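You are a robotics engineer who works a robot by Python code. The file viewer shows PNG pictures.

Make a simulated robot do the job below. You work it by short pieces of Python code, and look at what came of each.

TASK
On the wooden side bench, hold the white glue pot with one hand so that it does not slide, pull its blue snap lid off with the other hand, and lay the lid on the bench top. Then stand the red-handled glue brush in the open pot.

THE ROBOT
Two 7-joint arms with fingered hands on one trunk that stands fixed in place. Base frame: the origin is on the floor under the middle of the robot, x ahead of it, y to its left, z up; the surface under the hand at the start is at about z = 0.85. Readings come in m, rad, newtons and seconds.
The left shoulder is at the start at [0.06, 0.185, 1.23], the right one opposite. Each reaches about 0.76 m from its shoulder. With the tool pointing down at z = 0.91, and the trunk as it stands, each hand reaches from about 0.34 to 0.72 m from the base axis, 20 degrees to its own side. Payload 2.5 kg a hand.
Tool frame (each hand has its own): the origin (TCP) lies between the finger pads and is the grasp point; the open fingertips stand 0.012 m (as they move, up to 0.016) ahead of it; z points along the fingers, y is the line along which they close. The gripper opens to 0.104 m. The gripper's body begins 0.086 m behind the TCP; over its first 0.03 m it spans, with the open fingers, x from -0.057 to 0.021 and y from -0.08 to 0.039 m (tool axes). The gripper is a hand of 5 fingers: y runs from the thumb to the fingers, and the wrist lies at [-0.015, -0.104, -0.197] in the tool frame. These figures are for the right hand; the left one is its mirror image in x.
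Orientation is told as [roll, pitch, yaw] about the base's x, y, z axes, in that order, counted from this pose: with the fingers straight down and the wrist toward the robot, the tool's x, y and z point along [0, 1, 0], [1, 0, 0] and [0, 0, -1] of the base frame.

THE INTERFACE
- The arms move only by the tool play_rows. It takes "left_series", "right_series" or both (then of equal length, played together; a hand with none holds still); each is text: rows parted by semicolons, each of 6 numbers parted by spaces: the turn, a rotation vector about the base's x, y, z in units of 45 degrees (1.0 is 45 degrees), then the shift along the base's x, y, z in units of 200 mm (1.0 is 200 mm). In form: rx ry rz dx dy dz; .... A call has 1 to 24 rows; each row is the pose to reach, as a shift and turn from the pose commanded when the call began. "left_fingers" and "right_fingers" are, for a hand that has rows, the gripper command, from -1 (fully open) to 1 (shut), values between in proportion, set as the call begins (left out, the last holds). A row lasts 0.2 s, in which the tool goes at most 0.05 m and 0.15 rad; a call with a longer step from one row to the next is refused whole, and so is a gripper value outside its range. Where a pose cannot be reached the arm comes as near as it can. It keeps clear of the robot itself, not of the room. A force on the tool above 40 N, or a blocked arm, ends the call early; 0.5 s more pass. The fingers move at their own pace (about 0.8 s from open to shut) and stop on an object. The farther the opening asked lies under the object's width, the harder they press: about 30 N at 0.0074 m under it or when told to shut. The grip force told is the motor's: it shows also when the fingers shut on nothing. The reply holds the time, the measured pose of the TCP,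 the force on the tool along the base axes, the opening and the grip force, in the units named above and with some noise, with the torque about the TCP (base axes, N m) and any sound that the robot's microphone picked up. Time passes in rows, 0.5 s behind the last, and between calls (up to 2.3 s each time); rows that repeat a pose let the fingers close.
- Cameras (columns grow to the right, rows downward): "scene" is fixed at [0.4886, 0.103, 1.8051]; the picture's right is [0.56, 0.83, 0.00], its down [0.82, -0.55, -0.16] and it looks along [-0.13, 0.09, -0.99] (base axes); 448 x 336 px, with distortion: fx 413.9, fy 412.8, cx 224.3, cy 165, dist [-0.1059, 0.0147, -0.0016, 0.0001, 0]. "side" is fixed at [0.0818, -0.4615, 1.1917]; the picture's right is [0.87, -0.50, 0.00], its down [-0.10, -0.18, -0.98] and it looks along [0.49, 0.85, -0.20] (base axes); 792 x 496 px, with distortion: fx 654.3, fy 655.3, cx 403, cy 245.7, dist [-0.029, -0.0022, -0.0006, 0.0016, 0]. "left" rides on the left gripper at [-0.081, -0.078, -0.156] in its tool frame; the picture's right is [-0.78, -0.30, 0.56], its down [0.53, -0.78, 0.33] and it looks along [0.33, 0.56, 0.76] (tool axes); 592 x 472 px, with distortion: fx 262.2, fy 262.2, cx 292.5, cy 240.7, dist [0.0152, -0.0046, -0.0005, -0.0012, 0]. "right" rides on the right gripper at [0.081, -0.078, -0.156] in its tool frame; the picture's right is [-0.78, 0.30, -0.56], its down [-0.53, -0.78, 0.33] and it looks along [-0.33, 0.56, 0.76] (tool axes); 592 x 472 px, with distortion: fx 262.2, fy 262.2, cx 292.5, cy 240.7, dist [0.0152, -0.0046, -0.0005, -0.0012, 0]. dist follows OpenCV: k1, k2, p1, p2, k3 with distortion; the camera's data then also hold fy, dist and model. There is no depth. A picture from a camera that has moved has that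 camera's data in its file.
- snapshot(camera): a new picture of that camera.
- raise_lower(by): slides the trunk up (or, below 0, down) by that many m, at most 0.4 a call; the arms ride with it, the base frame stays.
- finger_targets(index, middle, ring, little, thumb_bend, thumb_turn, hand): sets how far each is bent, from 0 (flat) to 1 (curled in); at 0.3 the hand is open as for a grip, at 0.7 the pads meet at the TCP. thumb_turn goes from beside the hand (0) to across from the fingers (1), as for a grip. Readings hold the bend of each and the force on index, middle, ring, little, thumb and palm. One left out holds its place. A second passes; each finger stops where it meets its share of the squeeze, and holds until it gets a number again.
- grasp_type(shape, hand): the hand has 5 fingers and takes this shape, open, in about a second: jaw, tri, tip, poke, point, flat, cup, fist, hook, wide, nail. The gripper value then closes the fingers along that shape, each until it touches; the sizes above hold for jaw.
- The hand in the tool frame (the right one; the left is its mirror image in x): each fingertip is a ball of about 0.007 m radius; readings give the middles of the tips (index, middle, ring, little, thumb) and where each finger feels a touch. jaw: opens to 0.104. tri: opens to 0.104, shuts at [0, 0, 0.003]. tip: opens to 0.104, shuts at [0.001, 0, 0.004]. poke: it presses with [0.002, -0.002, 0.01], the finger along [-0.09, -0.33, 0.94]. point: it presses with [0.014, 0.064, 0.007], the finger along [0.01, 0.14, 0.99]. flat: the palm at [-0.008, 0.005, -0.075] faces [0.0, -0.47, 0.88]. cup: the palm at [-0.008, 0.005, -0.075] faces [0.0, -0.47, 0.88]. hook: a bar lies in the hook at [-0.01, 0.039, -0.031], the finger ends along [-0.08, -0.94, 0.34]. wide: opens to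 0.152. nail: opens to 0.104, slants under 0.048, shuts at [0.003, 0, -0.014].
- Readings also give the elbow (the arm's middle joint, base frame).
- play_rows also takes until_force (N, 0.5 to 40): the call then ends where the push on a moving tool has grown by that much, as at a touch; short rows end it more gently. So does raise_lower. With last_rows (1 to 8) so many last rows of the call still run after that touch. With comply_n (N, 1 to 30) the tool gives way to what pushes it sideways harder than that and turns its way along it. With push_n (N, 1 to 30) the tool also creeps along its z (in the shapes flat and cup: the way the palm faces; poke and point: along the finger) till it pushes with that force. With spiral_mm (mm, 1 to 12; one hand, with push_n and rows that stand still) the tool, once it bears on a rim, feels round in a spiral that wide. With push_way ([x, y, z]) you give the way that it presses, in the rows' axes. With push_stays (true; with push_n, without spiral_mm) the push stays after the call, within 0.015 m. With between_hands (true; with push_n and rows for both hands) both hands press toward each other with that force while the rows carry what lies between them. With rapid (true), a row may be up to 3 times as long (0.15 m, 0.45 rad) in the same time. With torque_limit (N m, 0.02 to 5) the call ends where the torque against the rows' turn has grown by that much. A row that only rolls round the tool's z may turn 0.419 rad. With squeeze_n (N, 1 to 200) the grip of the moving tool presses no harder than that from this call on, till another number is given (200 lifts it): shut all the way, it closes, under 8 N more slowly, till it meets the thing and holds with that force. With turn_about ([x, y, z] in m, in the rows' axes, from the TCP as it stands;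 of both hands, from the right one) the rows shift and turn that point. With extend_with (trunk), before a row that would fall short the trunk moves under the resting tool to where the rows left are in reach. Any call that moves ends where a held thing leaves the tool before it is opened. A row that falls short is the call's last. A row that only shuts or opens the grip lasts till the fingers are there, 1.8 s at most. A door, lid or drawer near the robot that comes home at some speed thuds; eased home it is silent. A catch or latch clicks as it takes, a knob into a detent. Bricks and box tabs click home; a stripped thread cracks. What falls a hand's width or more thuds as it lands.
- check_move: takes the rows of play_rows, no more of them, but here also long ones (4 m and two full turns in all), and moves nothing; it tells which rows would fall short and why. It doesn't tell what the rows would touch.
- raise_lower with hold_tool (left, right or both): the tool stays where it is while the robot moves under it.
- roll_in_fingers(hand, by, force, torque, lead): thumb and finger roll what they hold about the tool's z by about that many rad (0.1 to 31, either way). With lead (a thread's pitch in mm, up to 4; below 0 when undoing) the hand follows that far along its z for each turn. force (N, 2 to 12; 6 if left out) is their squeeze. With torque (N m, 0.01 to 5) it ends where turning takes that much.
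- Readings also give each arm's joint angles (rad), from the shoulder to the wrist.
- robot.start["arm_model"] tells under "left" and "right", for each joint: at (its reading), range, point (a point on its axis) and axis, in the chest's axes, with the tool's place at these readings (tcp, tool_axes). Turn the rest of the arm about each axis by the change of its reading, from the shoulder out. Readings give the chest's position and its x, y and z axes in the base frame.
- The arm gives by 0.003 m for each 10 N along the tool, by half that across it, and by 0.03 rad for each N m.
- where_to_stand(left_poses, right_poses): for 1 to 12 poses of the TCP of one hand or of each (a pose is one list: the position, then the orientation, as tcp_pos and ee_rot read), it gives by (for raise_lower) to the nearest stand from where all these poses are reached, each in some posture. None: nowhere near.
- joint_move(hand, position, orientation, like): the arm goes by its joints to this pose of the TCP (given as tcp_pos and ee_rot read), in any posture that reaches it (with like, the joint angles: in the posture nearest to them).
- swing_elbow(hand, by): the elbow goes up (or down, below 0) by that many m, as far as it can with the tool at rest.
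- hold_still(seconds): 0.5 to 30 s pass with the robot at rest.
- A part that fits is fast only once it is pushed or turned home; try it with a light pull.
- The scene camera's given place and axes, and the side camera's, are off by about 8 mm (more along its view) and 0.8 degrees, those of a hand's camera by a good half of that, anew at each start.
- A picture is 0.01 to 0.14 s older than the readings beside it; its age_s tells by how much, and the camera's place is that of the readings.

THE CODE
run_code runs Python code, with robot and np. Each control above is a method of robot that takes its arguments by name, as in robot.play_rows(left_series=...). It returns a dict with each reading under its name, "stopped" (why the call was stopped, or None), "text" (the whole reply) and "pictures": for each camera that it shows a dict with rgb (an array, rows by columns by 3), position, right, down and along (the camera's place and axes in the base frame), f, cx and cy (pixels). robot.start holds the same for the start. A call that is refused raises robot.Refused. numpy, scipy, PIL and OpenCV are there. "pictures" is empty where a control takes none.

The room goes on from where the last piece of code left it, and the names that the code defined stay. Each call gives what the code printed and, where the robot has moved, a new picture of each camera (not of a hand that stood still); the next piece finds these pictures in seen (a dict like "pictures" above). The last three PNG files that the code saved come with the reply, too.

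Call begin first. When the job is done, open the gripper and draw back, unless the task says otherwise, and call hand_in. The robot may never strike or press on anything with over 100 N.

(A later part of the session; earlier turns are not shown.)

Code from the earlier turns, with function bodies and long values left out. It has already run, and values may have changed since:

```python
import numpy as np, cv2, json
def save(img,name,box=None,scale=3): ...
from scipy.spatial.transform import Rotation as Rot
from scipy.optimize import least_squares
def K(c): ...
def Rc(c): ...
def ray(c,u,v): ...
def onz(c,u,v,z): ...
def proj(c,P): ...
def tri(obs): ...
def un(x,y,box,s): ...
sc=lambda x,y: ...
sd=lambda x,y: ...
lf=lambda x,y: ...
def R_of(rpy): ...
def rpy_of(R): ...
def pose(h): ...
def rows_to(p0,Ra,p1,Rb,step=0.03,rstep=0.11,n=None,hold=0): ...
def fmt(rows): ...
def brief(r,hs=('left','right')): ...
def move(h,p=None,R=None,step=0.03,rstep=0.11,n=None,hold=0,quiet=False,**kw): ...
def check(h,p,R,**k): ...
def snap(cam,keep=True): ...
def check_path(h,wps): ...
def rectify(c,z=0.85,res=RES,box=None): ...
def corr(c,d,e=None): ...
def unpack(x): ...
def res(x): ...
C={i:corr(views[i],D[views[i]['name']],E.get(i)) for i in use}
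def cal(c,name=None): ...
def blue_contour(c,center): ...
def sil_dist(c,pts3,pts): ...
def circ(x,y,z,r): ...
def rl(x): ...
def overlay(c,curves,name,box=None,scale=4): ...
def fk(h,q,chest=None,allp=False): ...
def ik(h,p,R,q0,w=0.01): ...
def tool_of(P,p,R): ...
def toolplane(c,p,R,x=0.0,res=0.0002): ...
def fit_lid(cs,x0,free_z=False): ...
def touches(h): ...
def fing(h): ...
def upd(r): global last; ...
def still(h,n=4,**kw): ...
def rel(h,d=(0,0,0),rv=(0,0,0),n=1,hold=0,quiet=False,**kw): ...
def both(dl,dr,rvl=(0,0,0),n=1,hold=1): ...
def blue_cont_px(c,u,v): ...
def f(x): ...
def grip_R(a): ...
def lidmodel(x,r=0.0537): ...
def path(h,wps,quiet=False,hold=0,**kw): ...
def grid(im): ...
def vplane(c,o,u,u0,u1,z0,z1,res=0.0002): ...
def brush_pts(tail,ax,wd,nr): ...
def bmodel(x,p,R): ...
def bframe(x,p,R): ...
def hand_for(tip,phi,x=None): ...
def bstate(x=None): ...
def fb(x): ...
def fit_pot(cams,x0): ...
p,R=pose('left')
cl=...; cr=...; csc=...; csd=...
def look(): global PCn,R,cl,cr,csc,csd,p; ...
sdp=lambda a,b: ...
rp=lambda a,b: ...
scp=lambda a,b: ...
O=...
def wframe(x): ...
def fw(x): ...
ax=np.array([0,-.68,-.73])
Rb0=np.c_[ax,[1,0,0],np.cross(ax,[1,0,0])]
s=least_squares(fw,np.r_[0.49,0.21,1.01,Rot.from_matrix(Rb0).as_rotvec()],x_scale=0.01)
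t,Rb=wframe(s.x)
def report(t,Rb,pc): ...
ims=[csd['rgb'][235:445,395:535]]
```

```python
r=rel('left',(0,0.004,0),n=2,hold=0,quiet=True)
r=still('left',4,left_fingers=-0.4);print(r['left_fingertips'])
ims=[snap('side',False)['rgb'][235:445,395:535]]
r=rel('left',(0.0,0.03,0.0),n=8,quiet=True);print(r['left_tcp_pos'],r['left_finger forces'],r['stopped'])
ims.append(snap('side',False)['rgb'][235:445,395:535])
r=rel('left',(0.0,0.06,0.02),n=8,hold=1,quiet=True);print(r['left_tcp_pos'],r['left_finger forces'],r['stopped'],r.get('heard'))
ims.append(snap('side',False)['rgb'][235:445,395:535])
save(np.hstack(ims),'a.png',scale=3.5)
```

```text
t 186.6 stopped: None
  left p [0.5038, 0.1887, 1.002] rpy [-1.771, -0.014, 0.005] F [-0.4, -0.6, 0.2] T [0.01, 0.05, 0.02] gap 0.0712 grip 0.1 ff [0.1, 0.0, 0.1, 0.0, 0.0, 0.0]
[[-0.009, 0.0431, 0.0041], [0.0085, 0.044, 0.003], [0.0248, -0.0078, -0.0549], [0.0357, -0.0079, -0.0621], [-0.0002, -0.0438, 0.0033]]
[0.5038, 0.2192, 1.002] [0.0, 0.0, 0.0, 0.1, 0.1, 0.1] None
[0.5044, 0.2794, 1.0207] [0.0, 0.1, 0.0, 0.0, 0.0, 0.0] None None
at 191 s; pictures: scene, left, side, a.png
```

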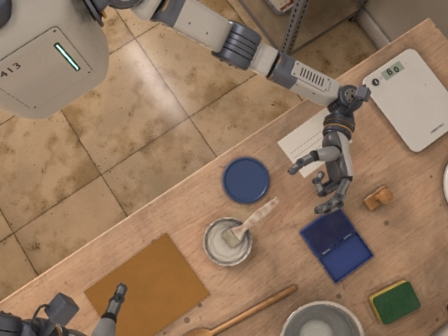

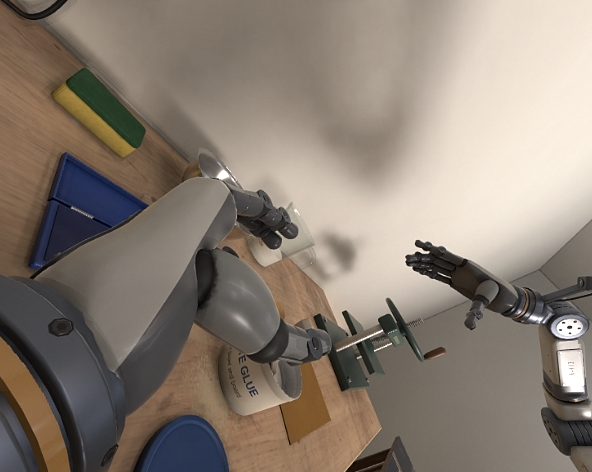

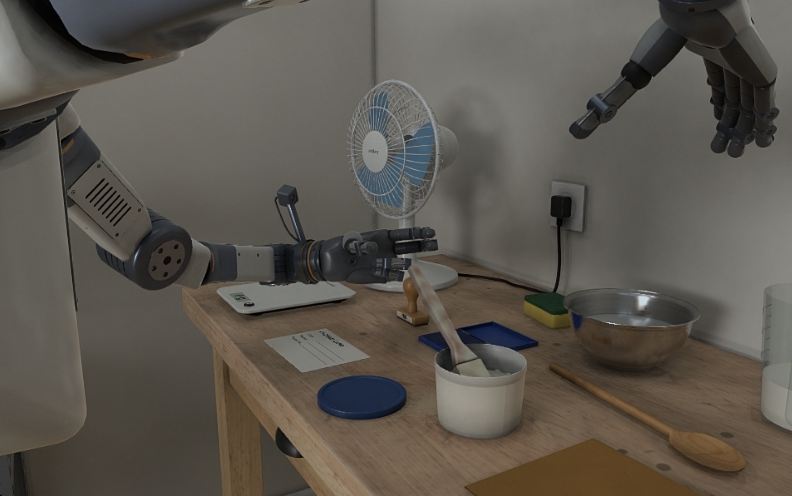

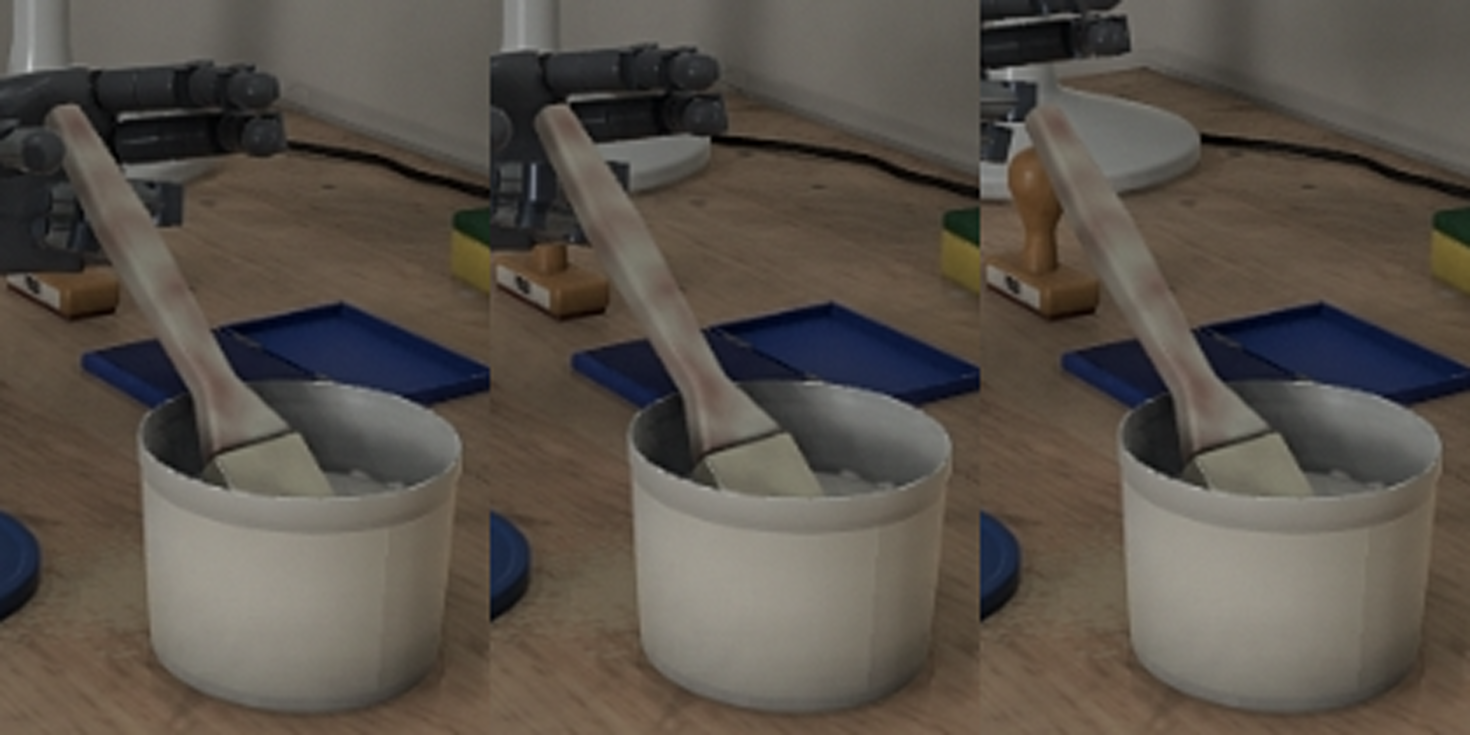

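```python
r=path('left',[([0.48,0.31,1.09],R_of([-1.4,0,0]),6),([0.44,0.30,1.14],R_of([-0.35,0,-0.1]),10)],hold=1,left_fingers=-1)
r=upd(robot.grasp_type(shape='jaw',hand='left'));r=upd(robot.grasp_type(shape='jaw',hand='right'))
s1=snap('side',False)
r=upd(robot.hold_still(seconds=20));brief(r);print(r.get('heard'))
look()
save(np.hstack([s1['rgb'][235:445,300:545],csd['rgb'][235:445,300:545]]),'a.png',scale=3)
save(np.hstack([rectify(C[0],0.85),rectify(csc,0.85)]),'b.png',scale=1)
save(cl['rgb'],'c.png',box=(300,130,592,400),scale=4)
```

```text
t 194.3 stopped: None
  left p [0.4407, 0.3012, 1.1407] rpy [-0.351, -0.006, -0.094] F [-0.2, 0.8, -0.4] T [0.01, 0.04, 0.0] gap 0.1013 grip 0.0 ff [0.0, 0.0, 0.1, 0.0, 0.1, 0.0]
t 216.2 stopped: None
  left p [0.4408, 0.3009, 1.1407] rpy [-0.352, -0.006, -0.096] F [-0.5, 0.0, 0.0] T [0.01, 0.03, -0.03] gap 0.1015 grip 0.0 ff [0.0, 0.0, 0.1, 0.1, 0.1, 0.1]
  right p [0.5403, -0.0791, 1.1691] rpy [0.502, 0.001, -0.006] F [-0.1, 0.4, 0.4] T [-0.01, -0.02, 0.02] gap 0.0977 grip 0.0 ff [0.1, 0.1, 0.0, 0.0, 0.1, 0.1]
None
pot [0.5015 0.0985] [0.501 0.095]
at 217 s; pictures: scene, right, left, side, a.png, b.png, c.png
```

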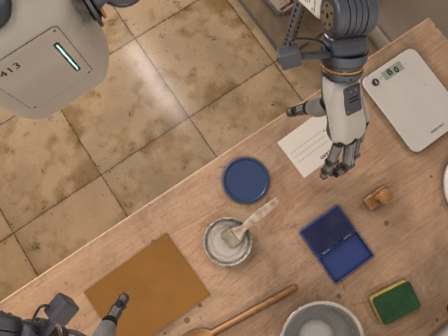

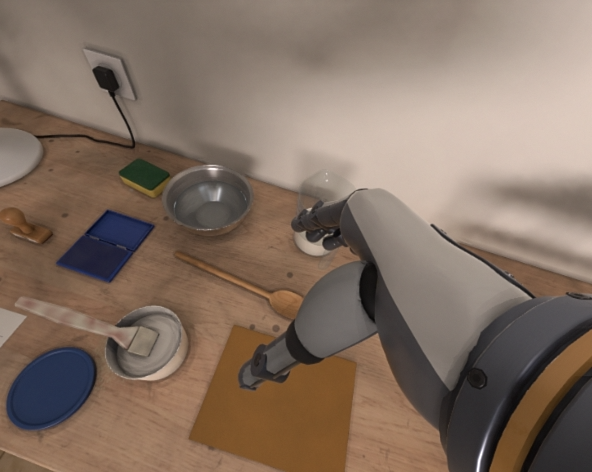

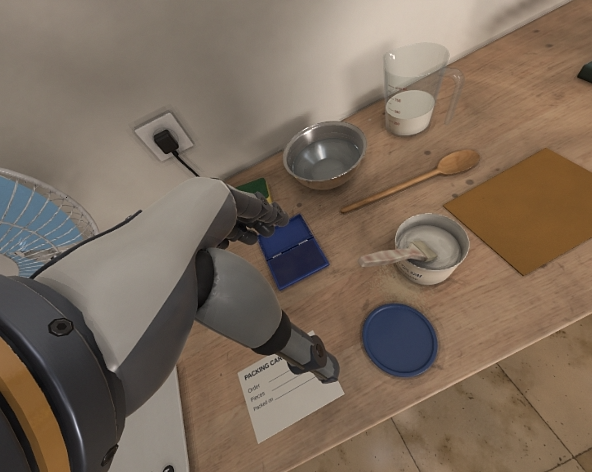

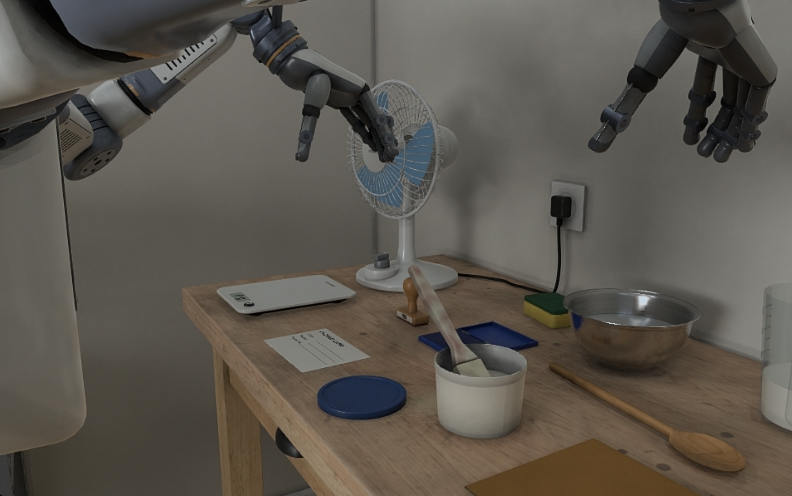

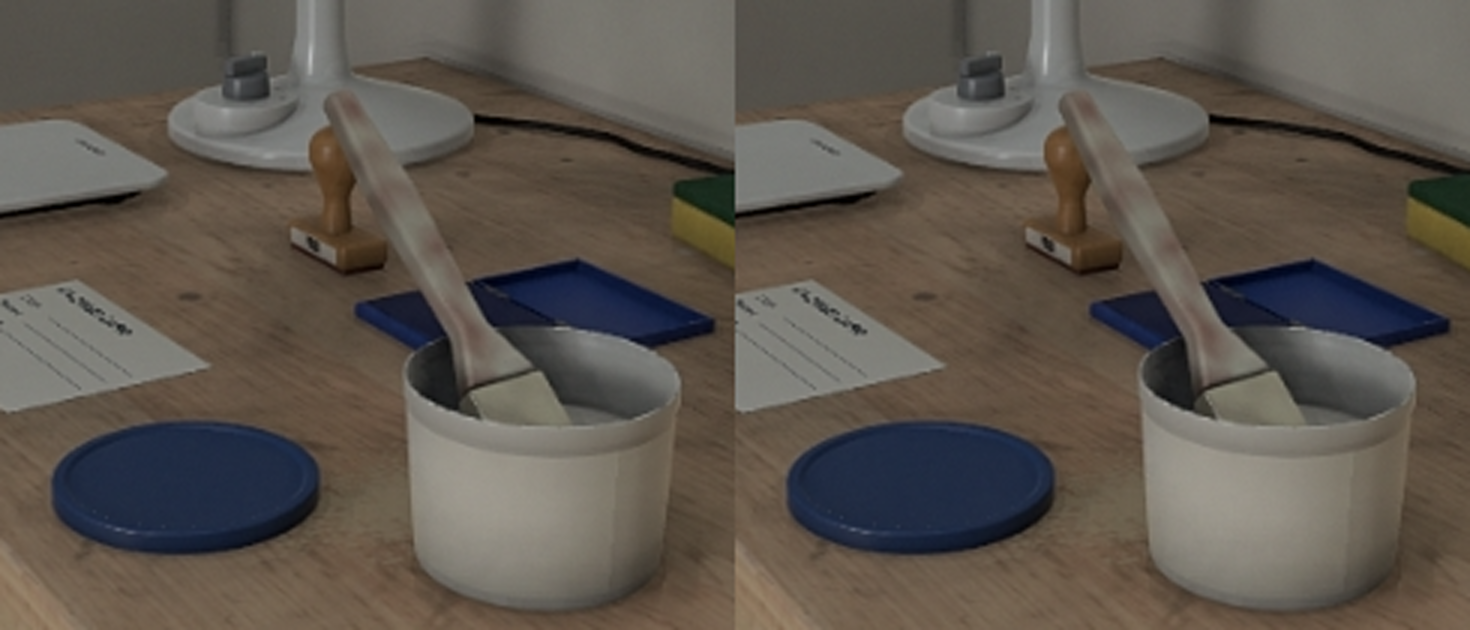

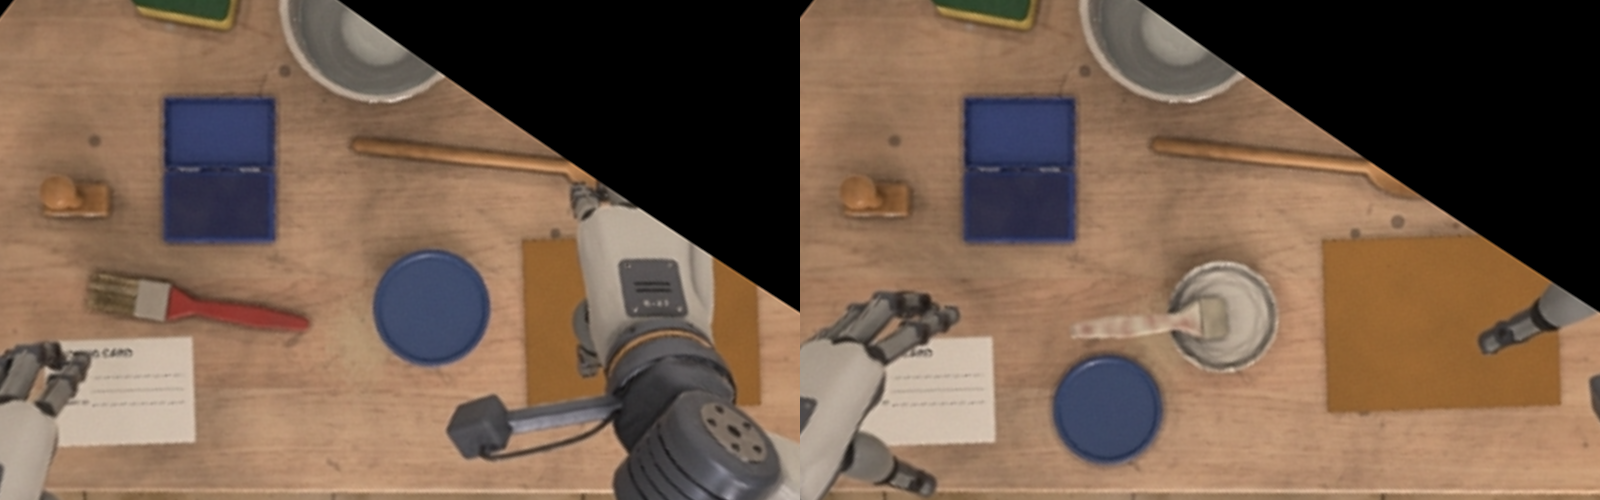

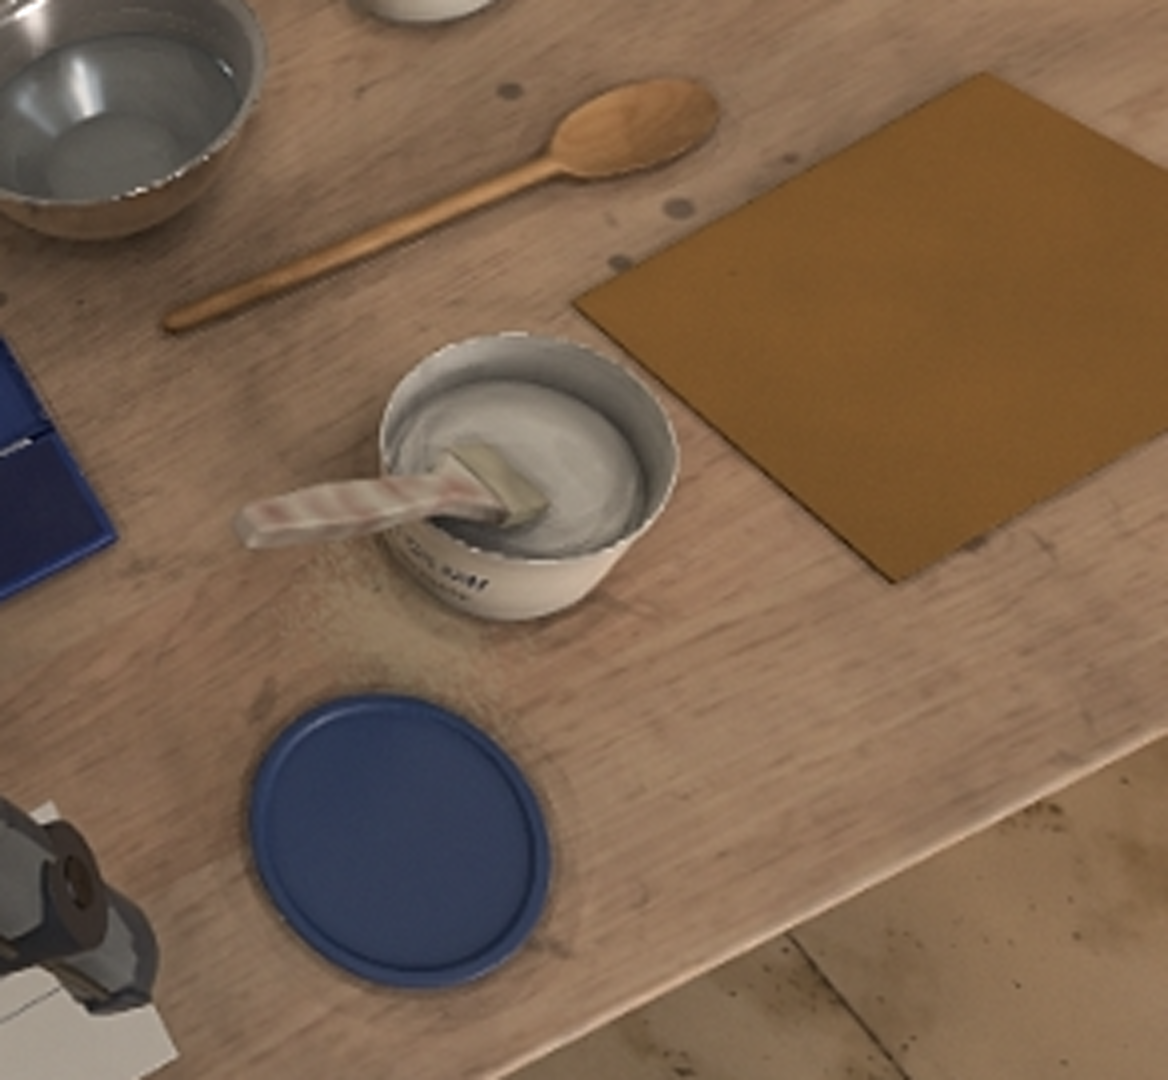

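Request:
hand_in()

```text
Handed in.
```

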